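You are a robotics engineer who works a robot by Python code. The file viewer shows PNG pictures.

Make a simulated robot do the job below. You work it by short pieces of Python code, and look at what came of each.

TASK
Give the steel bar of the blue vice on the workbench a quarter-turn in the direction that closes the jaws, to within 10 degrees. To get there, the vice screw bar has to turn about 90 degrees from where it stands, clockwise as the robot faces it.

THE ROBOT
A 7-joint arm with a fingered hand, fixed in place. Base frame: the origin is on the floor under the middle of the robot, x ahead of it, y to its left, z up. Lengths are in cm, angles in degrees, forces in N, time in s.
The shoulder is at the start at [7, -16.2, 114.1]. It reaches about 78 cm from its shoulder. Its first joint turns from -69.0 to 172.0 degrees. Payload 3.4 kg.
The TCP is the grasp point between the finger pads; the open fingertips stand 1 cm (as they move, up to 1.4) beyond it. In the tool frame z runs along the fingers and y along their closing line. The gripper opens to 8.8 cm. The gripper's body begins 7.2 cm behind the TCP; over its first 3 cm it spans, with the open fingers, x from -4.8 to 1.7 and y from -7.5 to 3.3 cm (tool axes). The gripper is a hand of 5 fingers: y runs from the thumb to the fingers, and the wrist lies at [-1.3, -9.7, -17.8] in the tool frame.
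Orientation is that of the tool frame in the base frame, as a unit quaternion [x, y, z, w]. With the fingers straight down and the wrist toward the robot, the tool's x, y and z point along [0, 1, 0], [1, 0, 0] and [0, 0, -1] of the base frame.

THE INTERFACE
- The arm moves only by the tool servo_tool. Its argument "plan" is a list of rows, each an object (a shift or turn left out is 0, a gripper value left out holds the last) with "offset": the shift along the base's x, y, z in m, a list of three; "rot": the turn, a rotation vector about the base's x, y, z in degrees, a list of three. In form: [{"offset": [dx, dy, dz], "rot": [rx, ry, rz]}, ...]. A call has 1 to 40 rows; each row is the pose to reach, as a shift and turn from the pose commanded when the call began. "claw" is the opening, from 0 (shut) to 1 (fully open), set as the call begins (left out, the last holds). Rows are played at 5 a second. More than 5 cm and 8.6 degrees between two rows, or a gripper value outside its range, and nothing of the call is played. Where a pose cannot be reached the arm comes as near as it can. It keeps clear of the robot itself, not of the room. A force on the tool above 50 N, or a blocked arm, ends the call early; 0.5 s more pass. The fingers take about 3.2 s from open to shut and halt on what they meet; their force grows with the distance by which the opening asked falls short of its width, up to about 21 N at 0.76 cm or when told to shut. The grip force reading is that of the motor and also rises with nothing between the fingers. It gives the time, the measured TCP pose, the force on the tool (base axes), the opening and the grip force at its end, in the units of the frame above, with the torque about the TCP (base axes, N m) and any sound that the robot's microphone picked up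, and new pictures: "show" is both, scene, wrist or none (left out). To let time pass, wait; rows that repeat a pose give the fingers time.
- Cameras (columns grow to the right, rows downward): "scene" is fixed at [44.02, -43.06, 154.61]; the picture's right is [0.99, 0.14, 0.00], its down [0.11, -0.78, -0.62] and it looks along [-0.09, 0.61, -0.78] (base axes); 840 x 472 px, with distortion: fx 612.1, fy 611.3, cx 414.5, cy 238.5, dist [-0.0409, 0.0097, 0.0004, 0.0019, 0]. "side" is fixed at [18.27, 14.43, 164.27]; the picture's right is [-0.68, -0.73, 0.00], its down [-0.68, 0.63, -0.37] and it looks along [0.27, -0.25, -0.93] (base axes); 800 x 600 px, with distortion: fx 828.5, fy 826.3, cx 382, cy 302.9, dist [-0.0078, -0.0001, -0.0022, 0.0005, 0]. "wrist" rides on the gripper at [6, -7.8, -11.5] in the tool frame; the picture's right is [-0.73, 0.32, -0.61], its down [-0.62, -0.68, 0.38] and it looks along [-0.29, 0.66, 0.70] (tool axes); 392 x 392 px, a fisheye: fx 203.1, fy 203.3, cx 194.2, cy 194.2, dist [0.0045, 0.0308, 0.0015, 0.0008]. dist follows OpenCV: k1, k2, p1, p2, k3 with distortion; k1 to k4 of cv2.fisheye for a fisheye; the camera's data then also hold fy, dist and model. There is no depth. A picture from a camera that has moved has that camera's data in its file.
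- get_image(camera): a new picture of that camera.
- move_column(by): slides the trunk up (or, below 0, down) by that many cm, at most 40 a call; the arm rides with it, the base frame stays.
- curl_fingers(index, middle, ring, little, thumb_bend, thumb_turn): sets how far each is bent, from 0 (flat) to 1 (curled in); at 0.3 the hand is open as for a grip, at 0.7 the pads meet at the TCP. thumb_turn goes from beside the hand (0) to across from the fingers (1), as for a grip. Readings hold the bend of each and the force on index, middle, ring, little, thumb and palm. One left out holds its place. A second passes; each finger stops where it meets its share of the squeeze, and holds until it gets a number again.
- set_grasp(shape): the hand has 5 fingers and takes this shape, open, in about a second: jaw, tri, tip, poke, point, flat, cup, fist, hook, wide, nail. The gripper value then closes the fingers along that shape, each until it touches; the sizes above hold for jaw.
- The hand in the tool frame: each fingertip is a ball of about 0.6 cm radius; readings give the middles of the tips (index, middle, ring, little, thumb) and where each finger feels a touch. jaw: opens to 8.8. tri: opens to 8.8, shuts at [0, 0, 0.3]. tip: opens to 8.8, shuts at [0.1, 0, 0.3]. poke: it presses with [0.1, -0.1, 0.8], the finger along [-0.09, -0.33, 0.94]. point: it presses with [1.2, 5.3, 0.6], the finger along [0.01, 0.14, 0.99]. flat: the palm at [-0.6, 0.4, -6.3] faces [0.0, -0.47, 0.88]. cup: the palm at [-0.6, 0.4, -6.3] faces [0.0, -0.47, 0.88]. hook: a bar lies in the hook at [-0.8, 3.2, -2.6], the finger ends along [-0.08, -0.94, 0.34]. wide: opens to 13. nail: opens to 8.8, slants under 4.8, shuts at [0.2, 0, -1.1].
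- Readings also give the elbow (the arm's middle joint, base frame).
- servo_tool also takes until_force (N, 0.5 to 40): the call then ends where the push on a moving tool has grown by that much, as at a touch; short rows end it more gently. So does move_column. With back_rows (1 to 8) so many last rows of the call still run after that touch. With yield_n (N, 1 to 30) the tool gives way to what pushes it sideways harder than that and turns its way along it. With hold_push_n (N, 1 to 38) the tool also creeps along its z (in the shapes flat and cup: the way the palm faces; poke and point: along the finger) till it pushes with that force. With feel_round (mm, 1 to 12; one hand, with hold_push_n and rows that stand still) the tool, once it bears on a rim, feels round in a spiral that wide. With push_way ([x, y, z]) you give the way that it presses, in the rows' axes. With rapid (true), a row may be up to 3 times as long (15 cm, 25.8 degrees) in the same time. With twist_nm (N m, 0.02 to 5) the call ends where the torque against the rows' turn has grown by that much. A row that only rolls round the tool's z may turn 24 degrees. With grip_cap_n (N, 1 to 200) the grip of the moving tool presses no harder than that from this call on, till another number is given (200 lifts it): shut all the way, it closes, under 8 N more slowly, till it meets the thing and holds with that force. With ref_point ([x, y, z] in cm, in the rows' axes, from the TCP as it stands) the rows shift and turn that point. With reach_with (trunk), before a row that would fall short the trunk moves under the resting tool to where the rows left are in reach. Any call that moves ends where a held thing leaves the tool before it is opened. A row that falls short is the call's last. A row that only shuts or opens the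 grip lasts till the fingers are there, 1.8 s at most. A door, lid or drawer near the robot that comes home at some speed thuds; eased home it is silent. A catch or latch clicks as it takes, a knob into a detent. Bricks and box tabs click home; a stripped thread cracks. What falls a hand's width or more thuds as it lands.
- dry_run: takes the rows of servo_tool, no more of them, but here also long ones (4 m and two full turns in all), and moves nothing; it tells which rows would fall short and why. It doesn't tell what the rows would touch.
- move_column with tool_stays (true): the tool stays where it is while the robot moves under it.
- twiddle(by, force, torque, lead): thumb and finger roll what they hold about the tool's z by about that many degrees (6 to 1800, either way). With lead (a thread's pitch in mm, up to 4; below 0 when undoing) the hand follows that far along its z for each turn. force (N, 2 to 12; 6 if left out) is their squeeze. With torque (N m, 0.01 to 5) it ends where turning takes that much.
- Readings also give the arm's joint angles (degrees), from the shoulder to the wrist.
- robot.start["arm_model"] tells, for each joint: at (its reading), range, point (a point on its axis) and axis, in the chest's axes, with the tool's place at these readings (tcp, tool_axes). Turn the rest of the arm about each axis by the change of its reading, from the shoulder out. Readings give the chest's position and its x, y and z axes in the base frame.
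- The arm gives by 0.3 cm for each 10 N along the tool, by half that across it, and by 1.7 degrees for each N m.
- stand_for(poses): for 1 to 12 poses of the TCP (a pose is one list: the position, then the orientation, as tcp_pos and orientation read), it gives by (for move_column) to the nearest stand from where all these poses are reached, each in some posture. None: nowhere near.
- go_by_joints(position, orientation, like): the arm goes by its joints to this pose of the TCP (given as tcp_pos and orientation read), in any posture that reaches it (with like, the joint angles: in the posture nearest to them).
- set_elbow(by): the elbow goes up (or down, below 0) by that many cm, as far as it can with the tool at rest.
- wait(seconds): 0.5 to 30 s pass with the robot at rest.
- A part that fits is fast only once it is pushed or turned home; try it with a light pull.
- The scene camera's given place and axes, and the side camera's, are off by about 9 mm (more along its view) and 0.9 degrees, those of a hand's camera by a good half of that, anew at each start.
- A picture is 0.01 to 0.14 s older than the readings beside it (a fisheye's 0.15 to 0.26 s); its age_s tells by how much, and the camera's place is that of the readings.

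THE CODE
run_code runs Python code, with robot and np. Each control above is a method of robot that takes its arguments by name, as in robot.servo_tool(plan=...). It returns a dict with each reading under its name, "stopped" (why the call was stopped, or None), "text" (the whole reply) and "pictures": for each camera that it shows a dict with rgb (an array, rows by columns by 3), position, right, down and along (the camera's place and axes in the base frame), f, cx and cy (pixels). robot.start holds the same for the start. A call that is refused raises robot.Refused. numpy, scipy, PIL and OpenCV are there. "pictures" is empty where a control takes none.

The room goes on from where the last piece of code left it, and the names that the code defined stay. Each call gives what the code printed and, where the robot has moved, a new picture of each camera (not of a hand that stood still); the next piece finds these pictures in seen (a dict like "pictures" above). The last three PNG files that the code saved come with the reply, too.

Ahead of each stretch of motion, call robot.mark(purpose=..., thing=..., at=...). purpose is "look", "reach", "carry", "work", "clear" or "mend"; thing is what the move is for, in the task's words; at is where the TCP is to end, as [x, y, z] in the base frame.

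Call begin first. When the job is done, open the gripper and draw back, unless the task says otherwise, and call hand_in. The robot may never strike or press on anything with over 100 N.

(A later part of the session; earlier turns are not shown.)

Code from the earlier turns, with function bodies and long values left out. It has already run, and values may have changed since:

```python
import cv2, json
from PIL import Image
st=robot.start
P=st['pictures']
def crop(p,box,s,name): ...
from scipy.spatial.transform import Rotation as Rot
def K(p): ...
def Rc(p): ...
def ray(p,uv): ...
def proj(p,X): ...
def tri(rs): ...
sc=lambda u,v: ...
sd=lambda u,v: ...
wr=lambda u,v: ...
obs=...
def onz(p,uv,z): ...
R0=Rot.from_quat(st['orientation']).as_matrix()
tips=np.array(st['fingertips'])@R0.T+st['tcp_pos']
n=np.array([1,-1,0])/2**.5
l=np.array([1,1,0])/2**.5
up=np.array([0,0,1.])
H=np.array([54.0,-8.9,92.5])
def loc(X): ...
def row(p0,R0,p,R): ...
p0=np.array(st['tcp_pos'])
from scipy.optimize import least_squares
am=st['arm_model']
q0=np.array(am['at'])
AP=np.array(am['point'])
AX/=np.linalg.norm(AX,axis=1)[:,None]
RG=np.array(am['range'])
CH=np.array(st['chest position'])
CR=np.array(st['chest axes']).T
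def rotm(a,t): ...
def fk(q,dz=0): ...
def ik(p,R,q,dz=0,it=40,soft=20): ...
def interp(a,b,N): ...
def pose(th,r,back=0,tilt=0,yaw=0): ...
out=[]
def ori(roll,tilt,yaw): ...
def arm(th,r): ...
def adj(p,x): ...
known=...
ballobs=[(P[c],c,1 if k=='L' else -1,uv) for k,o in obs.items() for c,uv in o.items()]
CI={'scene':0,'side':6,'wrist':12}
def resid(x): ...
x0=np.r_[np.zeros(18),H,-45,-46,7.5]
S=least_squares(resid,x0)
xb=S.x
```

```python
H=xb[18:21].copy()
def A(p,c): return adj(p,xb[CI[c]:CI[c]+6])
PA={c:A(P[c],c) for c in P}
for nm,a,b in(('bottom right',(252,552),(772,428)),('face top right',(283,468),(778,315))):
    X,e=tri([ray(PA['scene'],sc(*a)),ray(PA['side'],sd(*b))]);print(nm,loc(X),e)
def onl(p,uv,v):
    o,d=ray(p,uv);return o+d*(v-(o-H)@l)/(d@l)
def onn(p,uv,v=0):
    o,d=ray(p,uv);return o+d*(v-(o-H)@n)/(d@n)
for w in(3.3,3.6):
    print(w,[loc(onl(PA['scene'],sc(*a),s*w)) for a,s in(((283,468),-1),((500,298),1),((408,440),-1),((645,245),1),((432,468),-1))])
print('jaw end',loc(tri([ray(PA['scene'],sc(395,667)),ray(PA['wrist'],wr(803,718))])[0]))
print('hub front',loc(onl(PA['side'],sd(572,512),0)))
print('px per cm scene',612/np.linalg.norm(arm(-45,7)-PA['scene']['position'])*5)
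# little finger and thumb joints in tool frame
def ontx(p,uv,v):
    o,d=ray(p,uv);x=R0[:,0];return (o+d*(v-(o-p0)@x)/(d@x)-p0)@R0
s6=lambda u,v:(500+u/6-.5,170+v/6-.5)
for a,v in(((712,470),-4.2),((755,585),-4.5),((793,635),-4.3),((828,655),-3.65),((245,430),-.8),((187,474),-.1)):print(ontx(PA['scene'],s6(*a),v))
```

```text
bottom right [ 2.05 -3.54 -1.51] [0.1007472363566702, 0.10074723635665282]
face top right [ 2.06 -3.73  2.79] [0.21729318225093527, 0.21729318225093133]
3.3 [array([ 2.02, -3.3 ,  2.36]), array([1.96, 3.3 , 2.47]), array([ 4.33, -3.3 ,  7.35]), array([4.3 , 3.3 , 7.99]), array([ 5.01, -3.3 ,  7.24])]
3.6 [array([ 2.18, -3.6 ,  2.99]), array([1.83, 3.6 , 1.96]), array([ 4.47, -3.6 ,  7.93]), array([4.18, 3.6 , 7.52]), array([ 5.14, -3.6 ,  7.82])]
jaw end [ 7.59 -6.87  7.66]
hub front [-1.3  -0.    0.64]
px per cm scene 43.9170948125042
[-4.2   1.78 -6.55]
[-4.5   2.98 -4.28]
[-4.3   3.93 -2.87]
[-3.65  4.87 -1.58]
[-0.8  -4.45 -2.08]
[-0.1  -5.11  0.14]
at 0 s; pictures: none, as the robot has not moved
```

```python
TH0=-45.3
def oriat(s): return ori(-40+22*s,17+12*s,8+2*s)
def handpose(th,s,itip,gap=0.,r=5.8,depth=1.2,back=0):
    # index finger (a rod along tool z) rests on the anticlockwise side of the bar
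    R=oriat(s);u=rotm(n,np.radians(th))@up;t=np.cross(n,u);d=R[:,2]
    m=np.cross(d,u);m/=np.linalg.norm(m)
    c=H+u*r-m*(1.03+gap)
    return c+d*(depth-back)-R@itip,R
itip=np.array([.5,2.5,.6]);ttip=np.array([0,-2.5,.6])
pre=handpose(TH0,0,itip,gap=1.2,back=4.5)
path=interp((p0,R0),pre,4)+[handpose(TH0,0,itip,gap=1.2)]+[handpose(TH0+90*s,s,itip) for s in np.linspace(0,1,7)]+[handpose(TH0+90,1,itip,gap=1.5,back=4),handpose(TH0+90,1,itip,gap=4,back=11)]
print(robot.dry_run(plan=[row(p0,R0,*q) for q in path])['text'])
q=q0.copy()
for p,R in path:
    q,e,m=ik(p,R,q);print(loc(p+R@itip),loc(p+R@[-2.3,2.5,.4]),loc(p+R@ttip),round(m),q.round(),fk(q)[2][3].round())
print(np.linalg.norm(row(p0,R0,*pre)['rot']))
```

```text
every row is in reach
fingertips at the last pose, as now bent (base frame): [[49.6, -2.3, 104.9], [50.6, -2.4, 105.9], [51.2, -2.3, 107.2], [50.9, -1.6, 109.1], [44.5, -10.0, 108.3]]
[-2.17  6.55  9.8 ] [ 0.14  5.4  10.9 ] [-4.08  1.93 10.25] 20 [ 125.   17. -124.   99.  -99.   61. -119.] [ 33. -23. 130.]
[-2.79  6.56  7.73] [-0.63  6.46  9.52] [-3.44  1.75  9.04] 19 [ 125.   10. -128.  100. -103.   62. -136.] [ 33. -19. 131.]
[-3.25  6.34  5.61] [-1.69  7.31  7.74] [-2.92  1.94  8.03] 16 [ 124.    4. -131.  102. -110.   64. -151.] [ 34. -16. 130.]
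[-3.5   5.95  3.54] [-2.87  7.78  5.58] [-2.65  2.48  7.07] 9 [ 124.   -2. -137.  106. -117.   63. -163.] [ 34. -13. 129.]
[0.77 5.57 2.15] [1.39 7.39 4.19] [1.61 2.1  5.68] 6 [ 120.    4. -138.  103. -123.   62. -166.] [ 35. -17. 127.]
[0.97 4.73 2.99] [1.59 6.56 5.03] [1.81 1.26 6.52] 6 [ 121.    6. -138.  105. -122.   62. -166.] [ 35. -17. 128.]
[1.01 3.71 4.08] [1.73 5.4  6.2 ] [1.9  0.03 7.38] 9 [ 123.    9. -137.  109. -125.   63. -163.] [ 34. -19. 129.]
[1.08 2.43 4.87] [1.88 3.99 7.06] [ 2.01 -1.45  7.92] 11 [ 124.   14. -136.  114. -127.   64. -160.] [ 33. -22. 129.]
[1.16 0.98 5.3 ] [2.06 2.39 7.55] [ 2.14 -3.09  8.08] 12 [ 124.   19. -135.  118. -131.   65. -157.] [ 33. -24. 129.]
[ 1.25 -0.55  5.33] [2.24 0.72 7.63] [ 2.27 -4.78  7.84] 14 [ 123.   24. -133.  123. -135.   66. -154.] [ 32. -27. 128.]
[ 1.35 -2.05  4.95] [ 2.43 -0.93  7.29] [ 2.41 -6.43  7.17] 13 [ 121.   30. -132.  127. -140.   68. -152.] [ 32. -30. 127.]
[ 1.43 -3.41  4.18] [ 2.6  -2.43  6.54] [ 2.54 -7.92  6.11] 12 [ 119.   35. -132.  130. -145.   69. -150.] [ 31. -32. 125.]
[-1.43 -2.41  7.19] [-0.27 -1.42  9.54] [-0.33 -6.91  9.11] 12 [ 127.   28. -132.  132. -137.   68. -145.] [ 31. -29. 130.]
[-6.5  -0.73 12.36] [-5.33  0.25 14.72] [-5.39 -5.24 14.29] 12 [ 140.   17. -130.  132. -122.   64. -141.] [ 28. -23. 136.]
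104.72991473694697
at 0 s; pictures: scene, wrist, side
```

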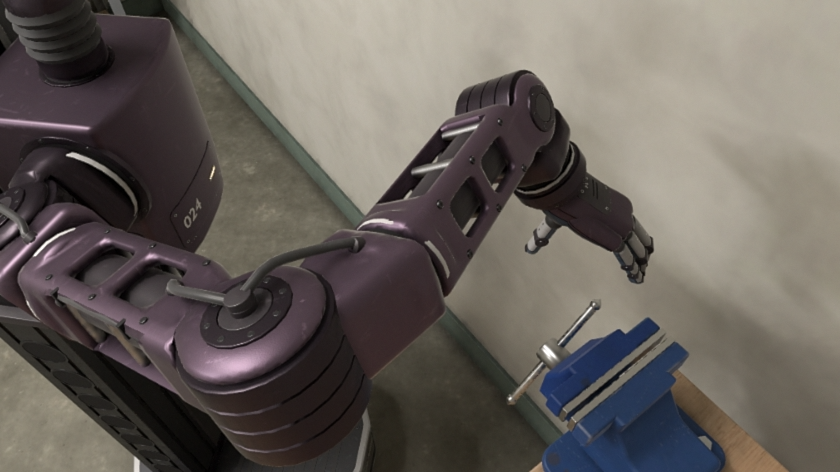

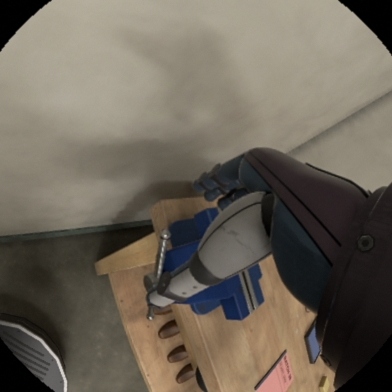

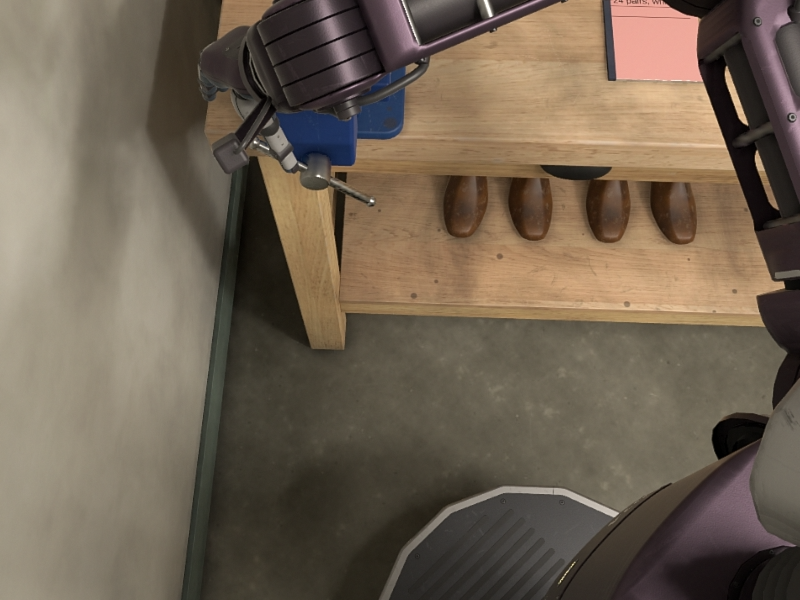

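```python
cmd=(p0.copy(),R0.copy())
def go(ps,**kw):
    global cmd,last
    last=robot.servo_tool(plan=[row(*cmd,*q) for q in ps],**kw)
    cmd=ps[-1] if not last['stopped'] else (np.array(last['tcp_pos']),Rot.from_quat(last['orientation']).as_matrix())
    print(last['text']);return last
def ease(N,k=3):
    w=np.minimum(1,np.minimum(np.arange(1,N+1),np.arange(N,0,-1))/k);return np.cumsum(w)/w.sum()
def blend(a,b,s):
    rv=Rot.from_matrix(b[1]@a[1].T).as_rotvec();return a[0]+(b[0]-a[0])*s,Rot.from_rotvec(rv*s).as_matrix()@a[1]
robot.mark(purpose='reach',thing='steel bar of the blue vice',at=pre[0].round(1).tolist())
r=go([blend(cmd,pre,s) for s in ease(16)],claw=0.43)
print(pre[0],Rot.from_matrix(pre[1]).as_quat())
```

```text
clock: 4.2
tcp_pos: [54.26, -2.76, 98.77]
orientation: [0.058, 0.807, -0.425, 0.406]
force: [-0.2, 0.8, 0.3]
ft_torque: [0.02, 0.02, 0.02]
opening: 3.85
grip_force: 0.0
shape: jaw
bend: [0.53, 0.53, 0.52, 0.53, 0.51, 1.0]
finger forces: [0.1, 0.1, 0.0, 0.0, 0.0, 0.0]
fingertips: [[0.45, 2.45, 0.35], [-0.85, 2.54, 0.34], [-2.29, 2.59, -0.05], [-3.61, 2.73, -1.01], [0.06, -2.61, 0.21]]
joint angles: [120.3, 1.9, -131.5, 106.1, -119.0, 69.3, -165.8]
elbow: [34.73, -14.83, 127.9]
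joints allow a turn about the tool's z of: [40.0, 0.0]
trunk travel left (down, up): [-62.7, 31.3]
chest position: [-0.01, -0.2, 114.08]
chest axes: [[1.0, 0.0, -0.001], [0.0, 1.0, 0.0007], [0.001, -0.0007, 1.0]]
[54.41 -2.85 98.51] [ 0.06  0.81 -0.42  0.41]
at 4 s; pictures: scene, wrist, side
```

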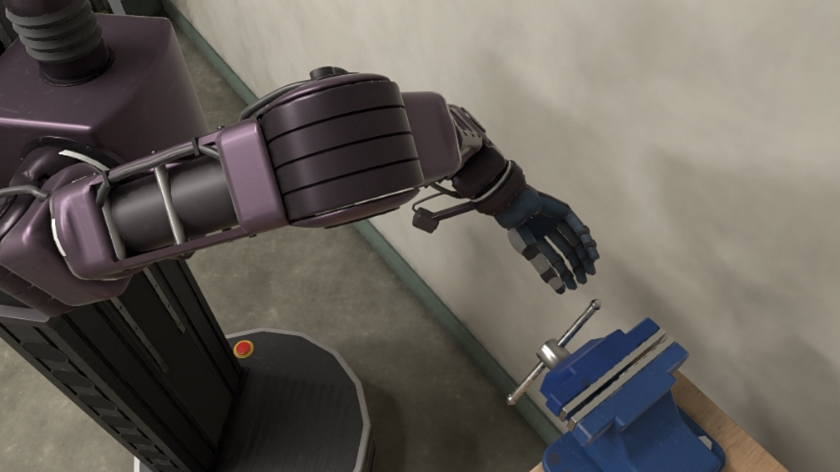

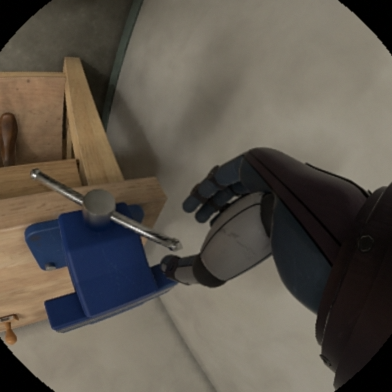

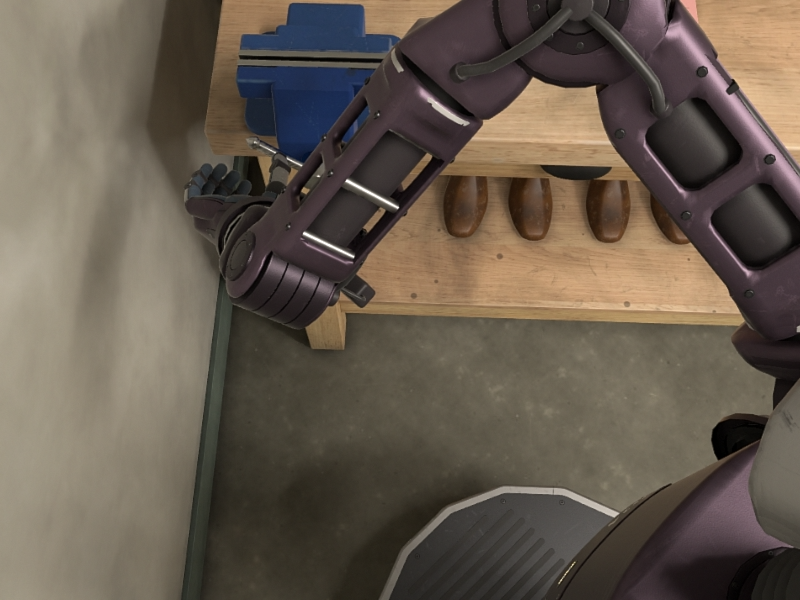

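```python
P1=dict(seen);r1=last
def tipsof(r): return np.array(r['fingertips'])@Rot.from_quat(r['orientation']).as_matrix().T+r['tcp_pos']
def over(p,c,box,s,name,pts):
    im=Image.fromarray(p['rgb']).crop(box); im=np.array(im.resize((im.width*s,im.height*s),Image.BICUBIC))
    im=(255*(im/255.)**.75).astype(np.uint8)
    for u in proj(A(p,c),np.array(pts)):
        cv2.circle(im,(int((u[0]+.5-box[0])*s),int((u[1]+.5-box[1])*s)),3,(255,0,0),-1)
    Image.fromarray(im).save(name)
pts=list(tipsof(r1))+[arm(TH0,7.48),arm(TH0,-7.48),H-1.2*n]
over(P1['scene'],'scene',(490,210,650,420),5,'a.png',pts)
over(P1['side'],'side',(170,110,330,240),6,'b.png',pts)
over(P1['wrist'],'wrist',(20,140,260,300),5,'c.png',pts)
print([loc(t) for t in tipsof(r1)])
```

```text
[array([-3.88,  5.92,  3.94]), array([-3.52,  6.83,  4.8 ]), array([-3.48,  7.84,  5.91]), array([-4.02,  8.88,  7.04]), array([-3.2 ,  2.36,  7.49])]
at 4 s; pictures: a.png, b.png, c.png
```

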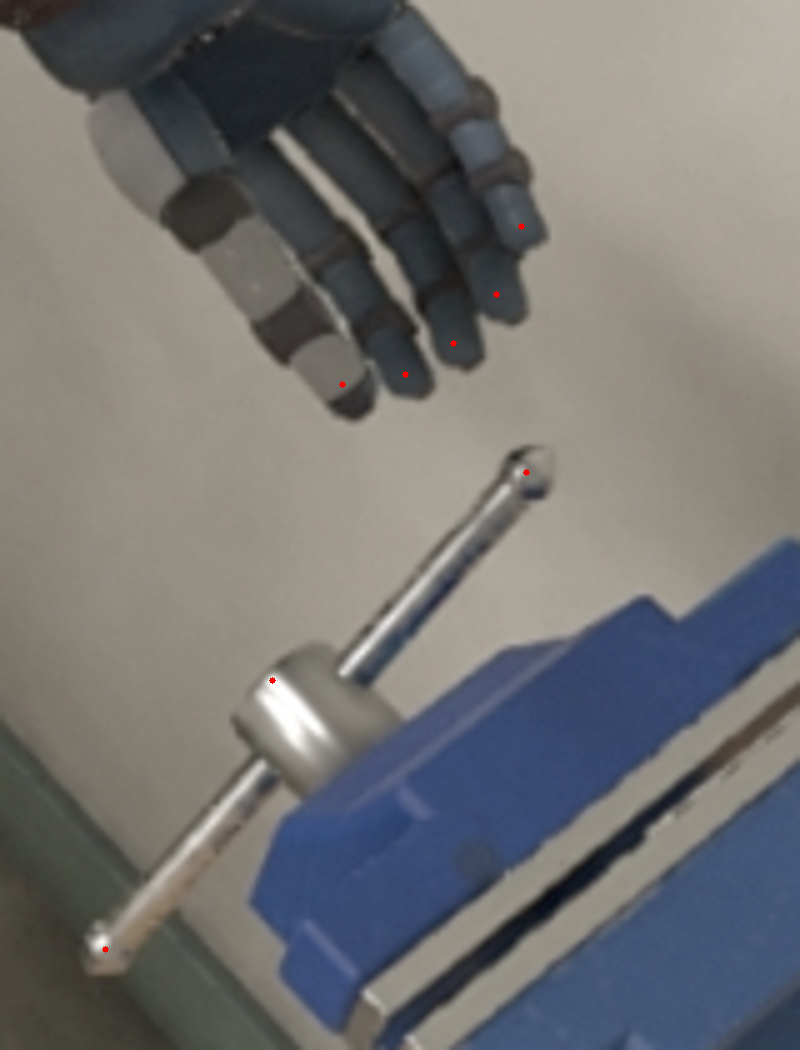

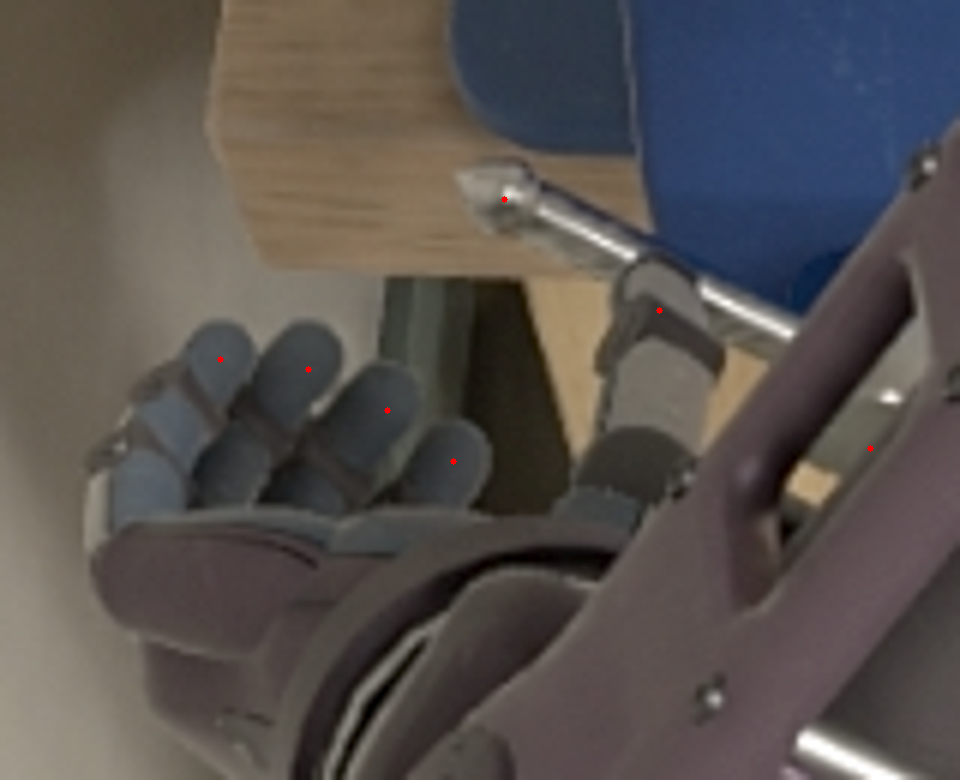

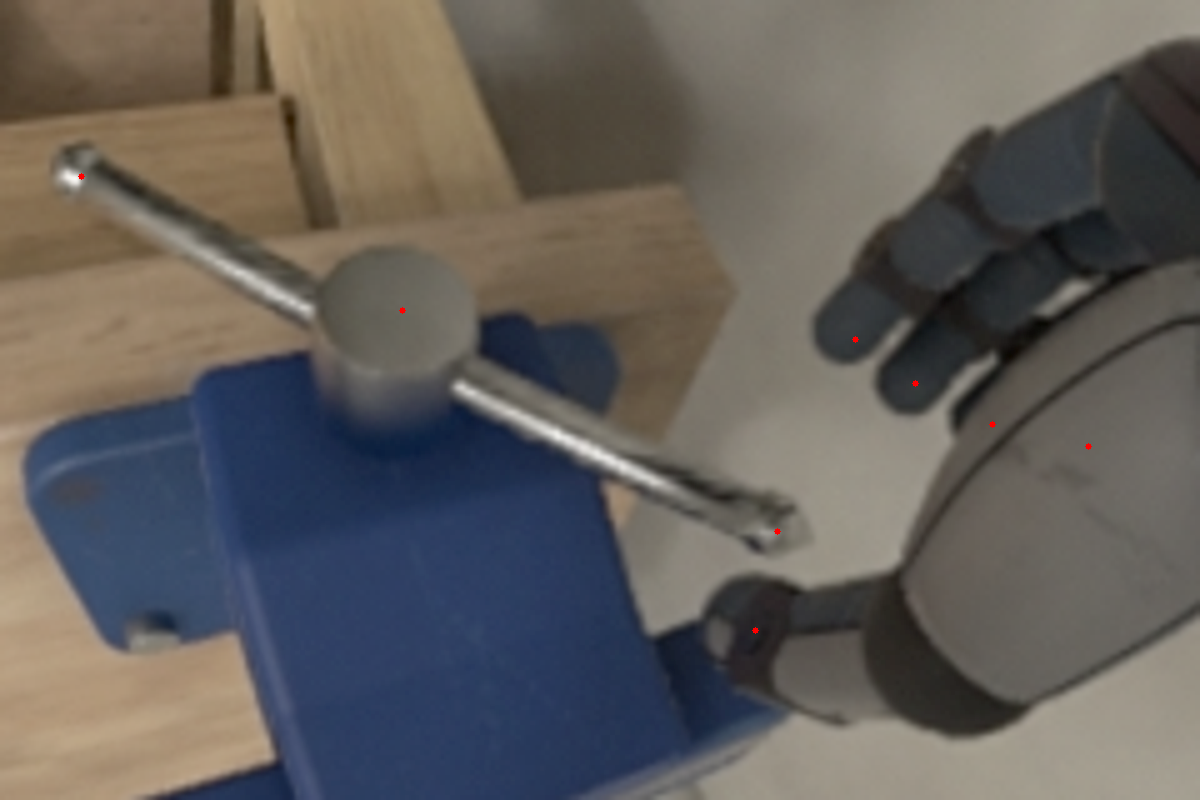

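```python
d=robot.dry_run(plan=[dict(offset=[0,0,0])])
ft=np.array(d['fingertips at the last pose, as now bent (base frame)'])
e_meas=(ft-tipsof(r1)).mean(0);e_cmd=(ft-(np.array(r1['fingertips'])@cmd[1].T+cmd[0])).mean(0);print(e_meas,e_cmd)
if np.linalg.norm(e_meas)<np.linalg.norm(e_cmd): cmd=(np.array(r1['tcp_pos'])+e_meas,Rot.from_quat(r1['orientation']).as_matrix())
itip=np.array([.47,2.47,.35])
def oriat(s): return ori(-36+18*s,17+12*s,8+2*s)
entry=handpose(TH0,0,itip,gap=.7,depth=1.3)
ps1=[blend(cmd,entry,s) for s in ease(6,2)]
ps2=[handpose(TH0+a,max(0,a/90),itip,depth=1.3) for a in np.linspace(-2,48,11)]
chk=robot.dry_run(plan=[row(*cmd,*q) for q in ps1+ps2+[handpose(TH0+a,a/90,itip,depth=1.3) for a in(60,75,94)]]);print(chk['text'])
if 'every row is in reach' in chk['text']:
    robot.mark(purpose='reach',thing='steel bar of the blue vice',at=entry[0].round(1).tolist())
    r=go(ps1,until_force=6)
    if not r['stopped']:
        print(entry[0],[loc(t) for t in tipsof(r)])
        robot.mark(purpose='work',thing='steel bar of the blue vice',at=ps2[-1][0].round(1).tolist())
        r=go(ps2,until_force=22)
        print(ps2[-1][0],[loc(t) for t in tipsof(r)])
```

```text
[ 0.02 -0.03 -0.04] [-0.13  0.06  0.22]
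every row is in reach
fingertips at the last pose, as now bent (base frame): [[52.2, -12.2, 96.7], [53.0, -12.3, 97.8], [53.7, -12.2, 99.1], [53.9, -11.7, 100.6], [49.7, -16.2, 98.6]]
clock: 6.6
tcp_pos: [57.01, -6.7, 97.09]
orientation: [0.076, 0.807, -0.403, 0.426]
force: [0.3, 0.1, -0.2]
ft_torque: [0.02, 0.02, -0.02]
opening: 3.85
grip_force: 0.0
shape: jaw
bend: [0.53, 0.53, 0.52, 0.53, 0.51, 1.0]
finger forces: [0.0, 0.0, 0.0, 0.0, 0.0, 0.1]
fingertips: [[0.45, 2.45, 0.35], [-0.85, 2.54, 0.34], [-2.29, 2.59, -0.05], [-3.61, 2.73, -1.01], [0.06, -2.61, 0.21]]
joint angles: [117.9, 8.1, -135.9, 106.4, -129.0, 65.1, -162.8]
elbow: [35.01, -18.74, 126.9]
joints allow a turn about the tool's z of: [30.0, -10.0]
trunk travel left (down, up): [-62.7, 31.3]
chest position: [-0.0, -0.24, 114.08]
chest axes: [[1.0, 0.0, -0.0011], [0.0, 1.0, 0.001], [0.0011, -0.001, 1.0]]
[57.07 -6.74 97.2 ] [array([0.85, 5.21, 2.37]), array([1.2 , 6.07, 3.3 ]), array([1.23, 6.99, 4.47]), array([0.68, 7.95, 5.67]), array([1.54, 1.42, 5.67])]
clock: 9.4
tcp_pos: [54.04, -10.41, 99.74]
orientation: [0.139, 0.83, -0.332, 0.425]
force: [1.0, 0.7, -0.8]
ft_torque: [0.03, 0.01, -0.01]
opening: 3.76
grip_force: 0.1
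shape: jaw
bend: [0.54, 0.53, 0.52, 0.53, 0.51, 1.0]
finger forces: [1.4, 0.0, 0.0, 0.1, 0.0, 0.0]
fingertips: [[0.51, 2.32, 0.45], [-0.85, 2.54, 0.34], [-2.29, 2.59, -0.05], [-3.61, 2.73, -1.01], [0.06, -2.61, 0.21]]
touch: [[0.82, 2.26, -0.38], -, -, -, -]
joint angles: [123.4, 20.9, -134.8, 120.6, -135.7, 65.6, -153.3]
elbow: [32.89, -25.18, 128.89]
joints allow a turn about the tool's z of: [30.0, -10.0]
trunk travel left (down, up): [-62.7, 31.3]
chest position: [-0.0, -0.23, 114.08]
chest axes: [[1.0, 0.0, -0.0011], [0.0, 1.0, 0.0009], [0.0011, -0.0009, 1.0]]
[ 53.98 -10.47  99.74] [array([1.35, 0.63, 5.3 ]), array([1.74, 1.46, 6.34]), array([1.94, 2.18, 7.63]), array([1.56, 2.95, 9.02]), array([ 2.1 , -3.52,  7.9 ])]
at 9 s; pictures: scene, wrist, side
```

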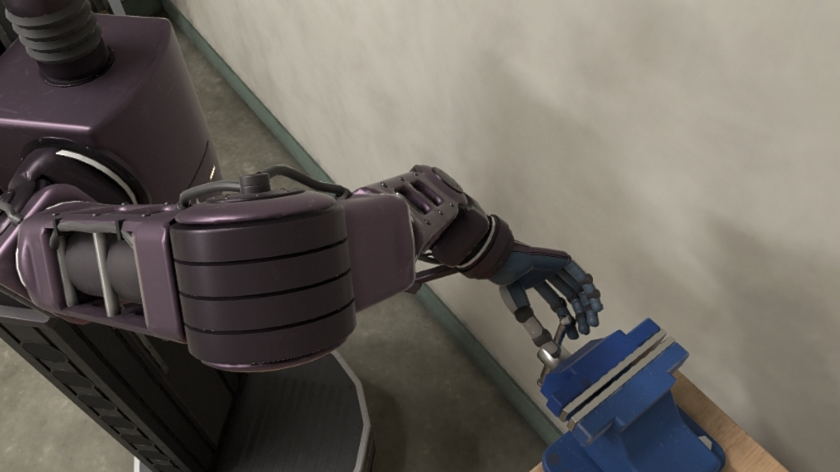

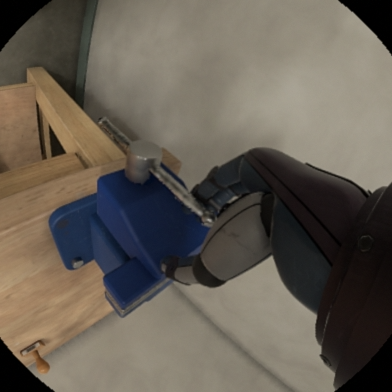

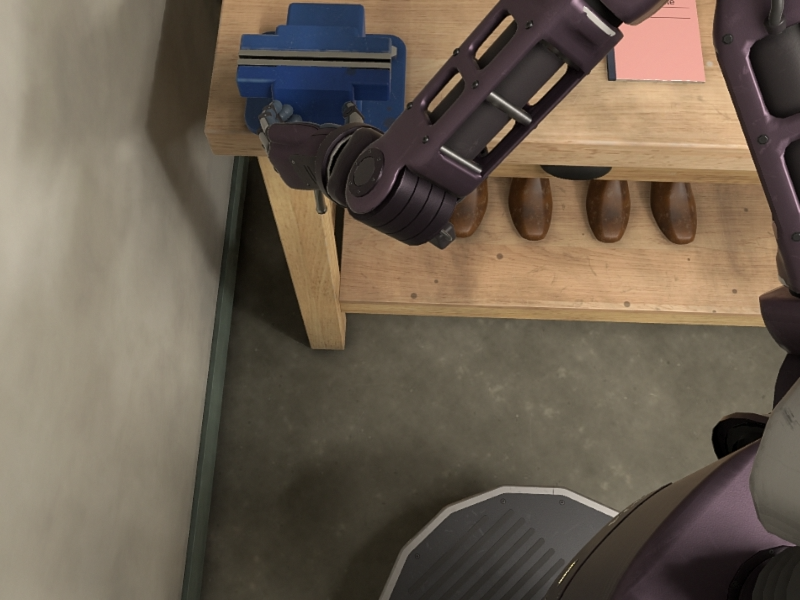

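```python
P2=dict(seen);r2=last
pts=[arm(t,s*7.48) for t in(-10,-5,0,5,10) for s in(1,-1)]+[H-1.2*n]
over(P2['scene'],'scene',(500,270,640,410),7,'a.png',pts)
over(P2['side'],'side',(270,150,380,240),7,'b.png',pts)
over(P2['wrist'],'wrist',(80,100,260,290),5,'c.png',pts)
print(loc(np.array(r2['tcp_pos'])+Rot.from_quat(r2['orientation']).as_matrix()@[.82,2.26,-.38]))
```

```text
[0.49 0.47 5.43]
at 9 s; pictures: a.png, b.png, c.png
```

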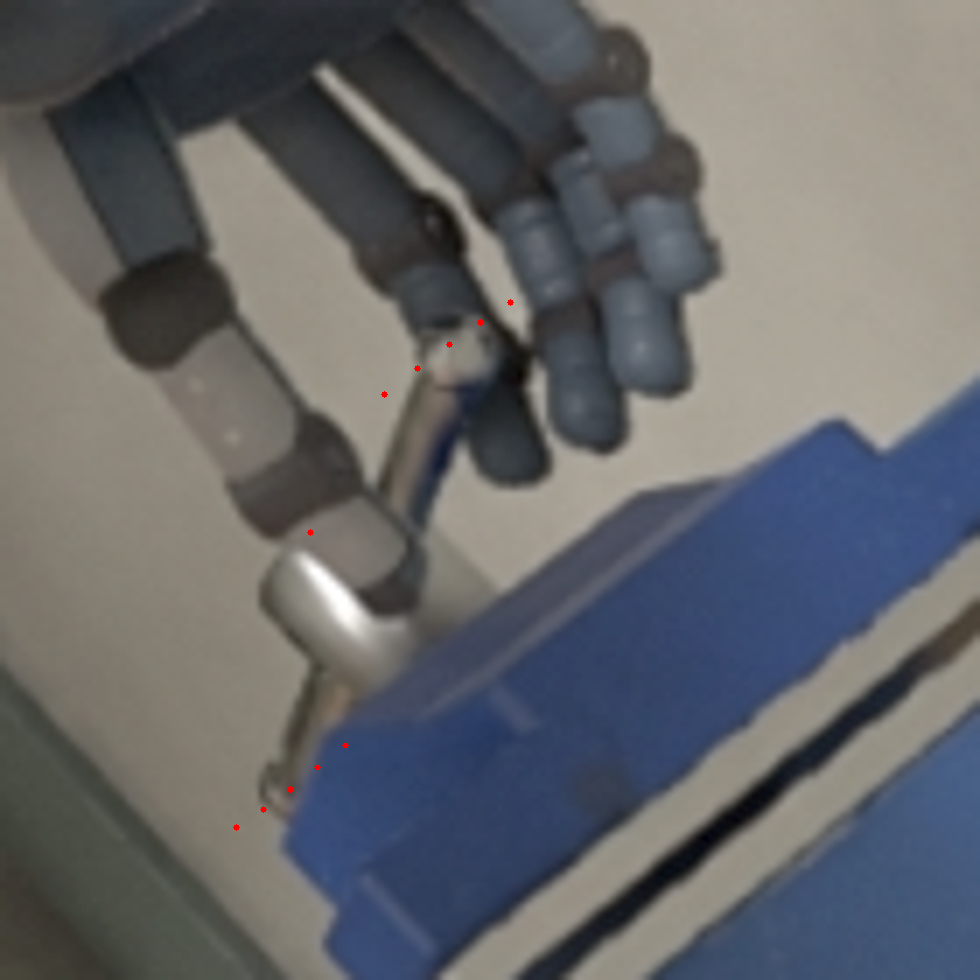

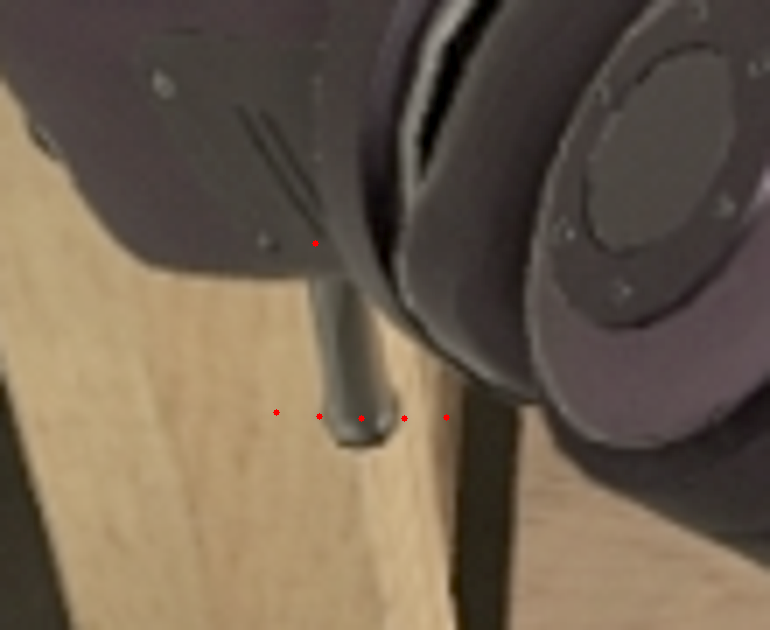

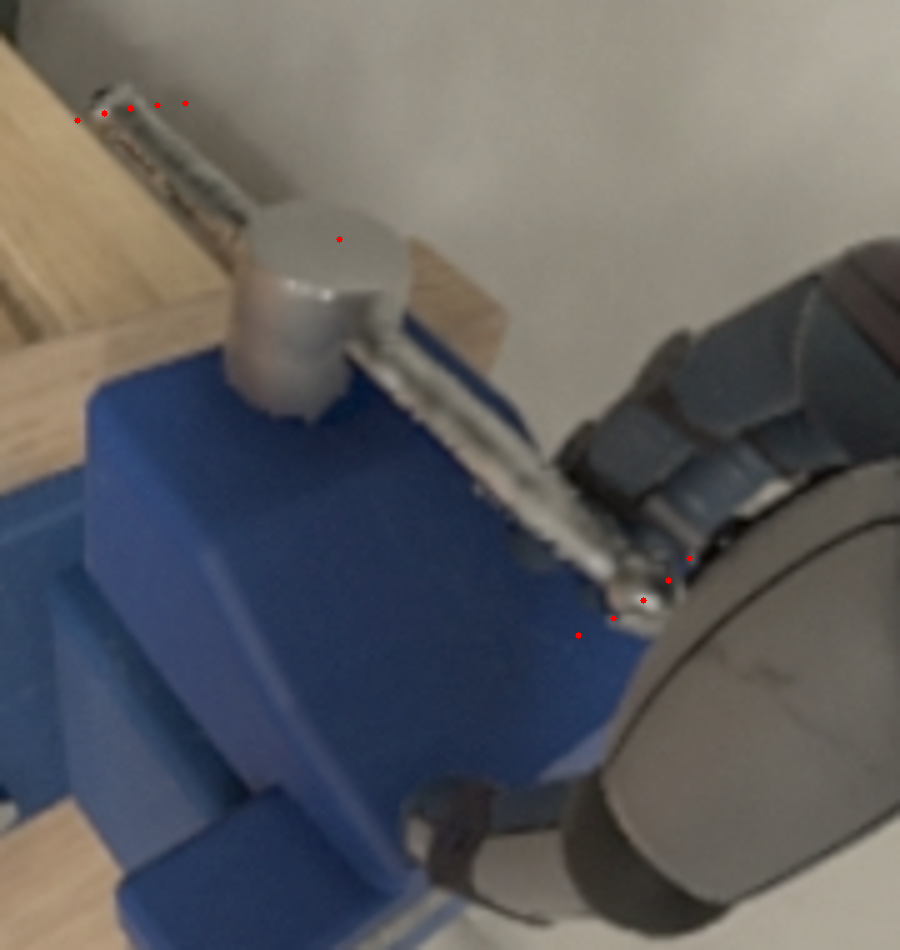

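```python
ps3=[handpose(TH0+a,a/90,itip,depth=1.3) for a in 48+44*ease(11,2)]
robot.mark(purpose='work',thing='steel bar of the blue vice',at=ps3[-1][0].round(1).tolist())
r=go(ps3,until_force=15)
print(ps3[-1][0],[loc(t) for t in tipsof(r)])
P3={c:robot.get_image(camera=c)['pictures'][c] for c in('scene','side','wrist')}
pts=[arm(TH0+t,s*7.48) for t in(80,85,90,95,100) for s in(1,-1)]+[H-1.2*n]
over(P3['scene'],'scene',(480,280,620,420),7,'a.png',pts)
over(P3['side'],'side',(240,120,400,240),6,'b.png',pts)
over(P3['wrist'],'wrist',(100,70,280,290),5,'c.png',pts)
```

```text
clock: 12.2
tcp_pos: [51.11, -13.88, 98.03]
orientation: [0.189, 0.848, -0.264, 0.419]
force: [1.9, 0.3, 1.5]
ft_torque: [-0.01, -0.01, 0.01]
opening: 3.81
grip_force: 0.1
shape: jaw
bend: [0.54, 0.53, 0.52, 0.53, 0.51, 1.0]
finger forces: [1.4, 0.1, 0.0, 0.0, 0.0, 0.0]
fingertips: [[0.52, 2.32, 0.26], [-0.85, 2.54, 0.34], [-2.29, 2.59, -0.05], [-3.61, 2.73, -1.01], [0.06, -2.61, 0.21]]
touch: [[1.12, 2.78, -0.72], -, -, -, -]
joint angles: [122.0, 33.1, -136.4, 130.6, -147.6, 66.3, -144.9]
elbow: [30.7, -31.52, 126.42]
joints allow a turn about the tool's z of: [20.0, -20.0]
trunk travel left (down, up): [-62.7, 31.3]
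chest position: [0.12, -0.13, 114.09]
chest axes: [[1.0, -0.0001, -0.001], [0.0001, 1.0, 0.0014], [0.001, -0.0014, 1.0]]
[ 51.08 -13.9   98.13] [array([ 1.46, -3.69,  3.97]), array([ 2.15, -3.02,  4.97]), array([ 2.49, -2.49,  6.32]), array([ 2.27, -1.91,  7.84]), array([ 2.5 , -8.18,  5.79])]
at 12 s; pictures: scene, wrist, side, a.png, b.png, c.png
```

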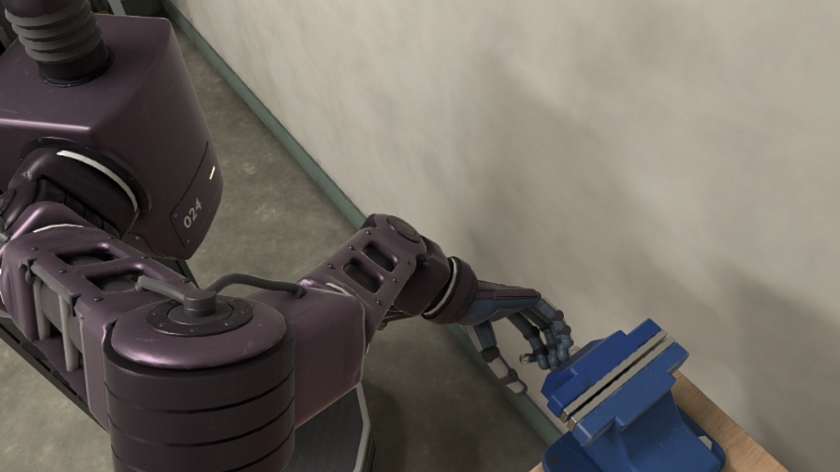

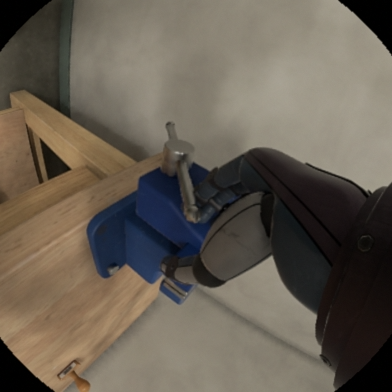

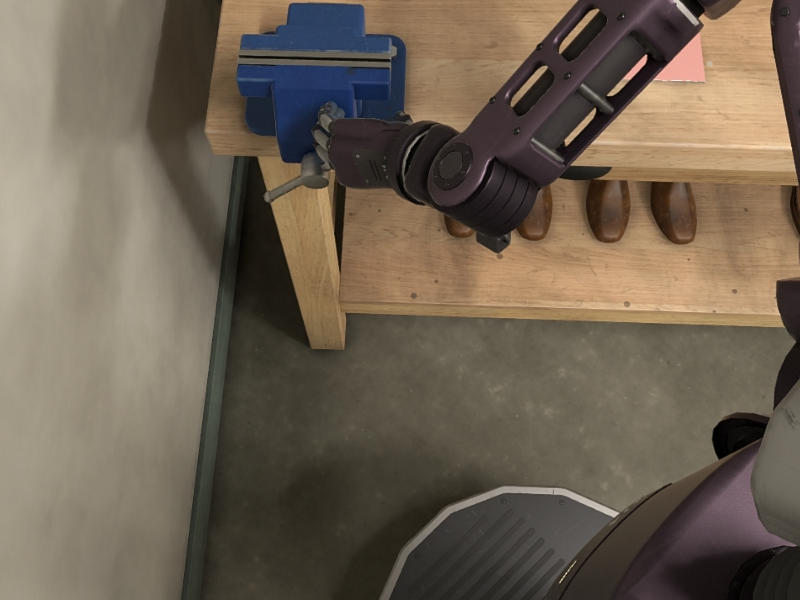

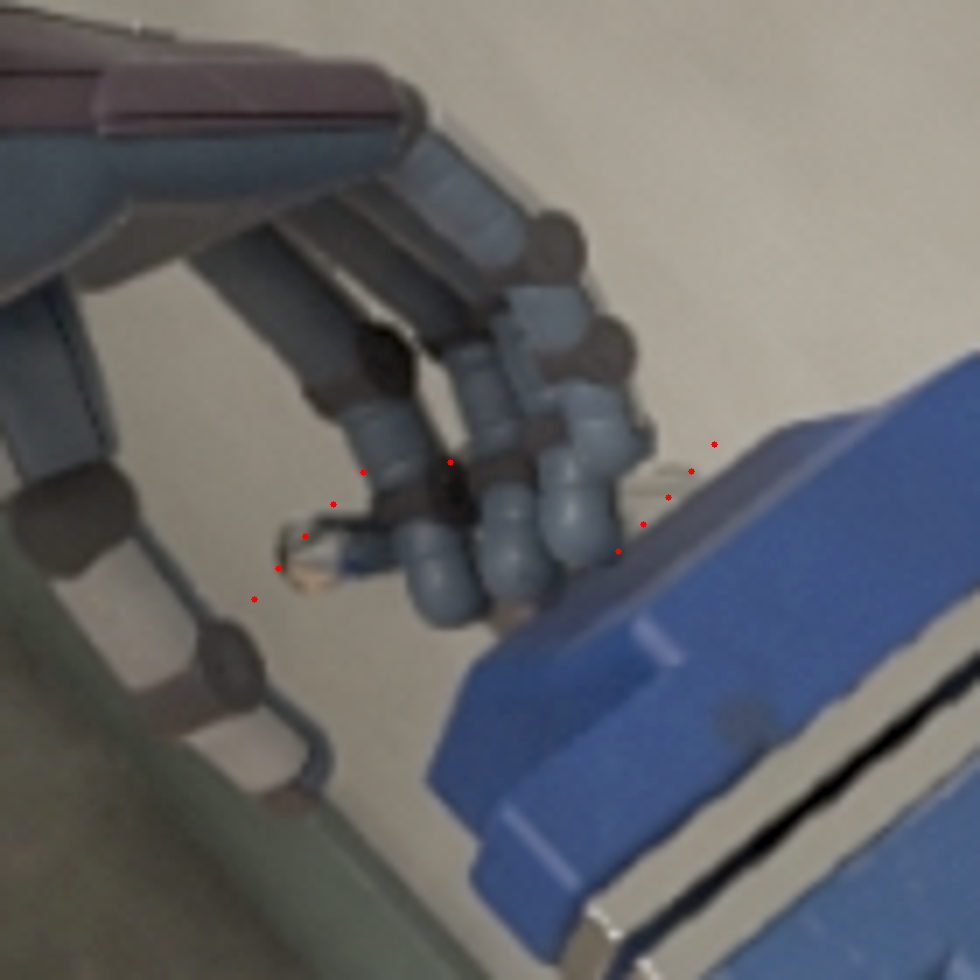

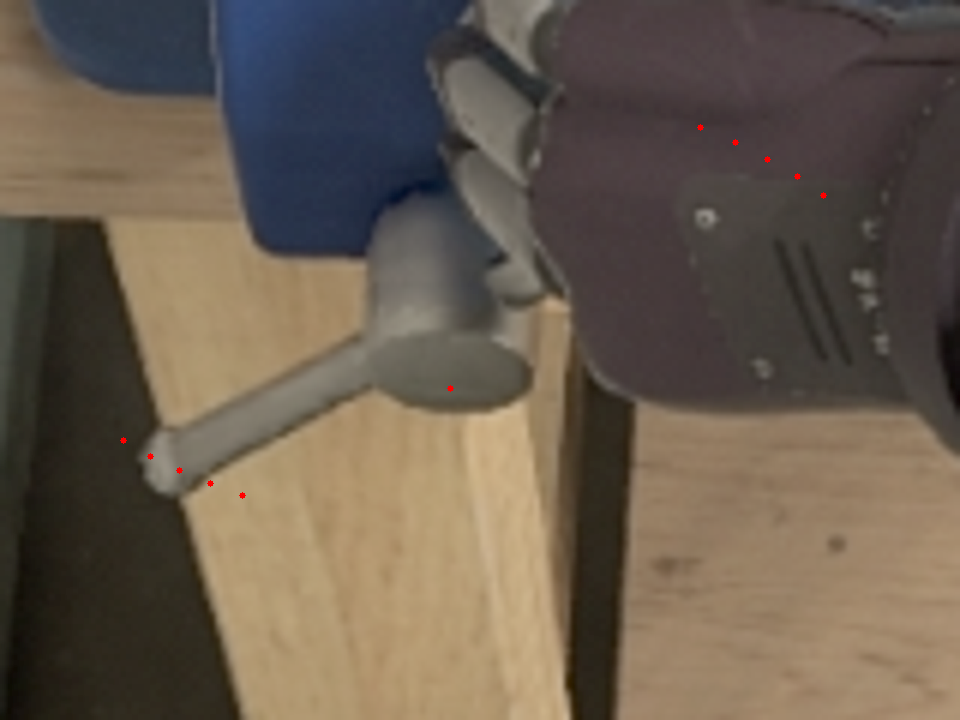

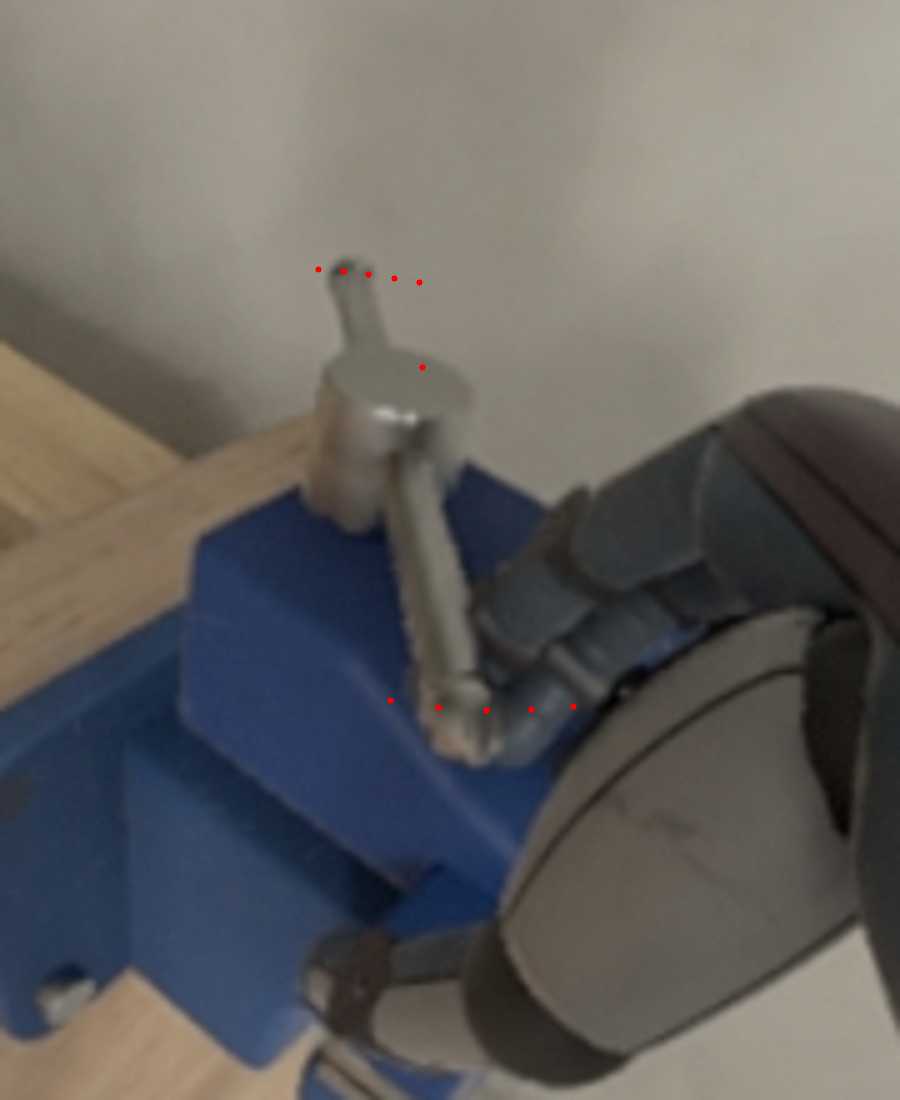

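```python
a0=cmd[0];c1=a0+(-2.5*n+1.5*l+3.5*up);a1=a0+(-10*n+2.5*l+8*up)
ps4=[((1-s)**2*a0+2*s*(1-s)*c1+s*s*a1,cmd[1]) for s in ease(9,2)]
chk=robot.dry_run(plan=[row(*cmd,*q) for q in ps4]);print(chk['text'])
if 'every row is in reach' in chk['text']:
    robot.mark(purpose='clear',thing='steel bar of the blue vice',at=a1.round(1).tolist())
    r=go(ps4,claw=1.0)
    print([loc(t) for t in tipsof(r)])
    P4={c:robot.get_image(camera=c)['pictures'][c] for c in('scene','side','wrist')}
    over(P4['scene'],'scene',(480,280,620,420),7,'a.png',pts)
    over(P4['side'],'side',(240,120,400,240),6,'b.png',pts)
    over(P4['wrist'],'wrist',(70,120,250,300),5,'c.png',pts)
```

```text
every row is in reach
fingertips at the last pose, as now bent (base frame): [[46.9, -3.4, 104.9], [47.8, -3.4, 105.9], [48.5, -3.2, 107.2], [48.7, -2.7, 108.7], [44.5, -7.2, 106.8]]
clock: 14.6
tcp_pos: [45.71, -5.2, 105.96]
orientation: [0.188, 0.848, -0.264, 0.42]
force: [0.9, 0.2, 0.1]
ft_torque: [-0.02, 0.0, 0.02]
opening: 7.99
grip_force: 0.0
shape: jaw
bend: [0.31, 0.3, 0.3, 0.35, 0.36, 0.97]
finger forces: [0.1, 0.1, 0.0, 0.0, 0.0, 0.1]
fingertips: [[0.53, 5.05, 0.18], [-0.89, 4.95, 0.25], [-2.32, 5.04, 0.02], [-3.59, 4.66, -1.5], [-0.05, -5.1, 0.07]]
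joint angles: [135.9, 17.1, -124.6, 134.4, -123.1, 71.3, -138.8]
elbow: [29.16, -23.06, 134.62]
joints allow a turn about the tool's z of: [40.0, -20.0]
trunk travel left (down, up): [-62.7, 31.3]
chest position: [0.08, -0.09, 114.07]
chest axes: [[1.0, 0.0, -0.0006], [0.0, 1.0, 0.001], [0.0006, -0.001, 1.0]]
[array([-9.05,  1.19, 11.14]), array([-8.3 ,  1.58, 12.28]), array([-7.83,  2.15, 13.53]), array([-8.47,  2.21, 15.45]), array([-7.08, -8.16, 14.61])]
at 16 s; pictures: scene, wrist, side, a.png, b.png, c.png
```

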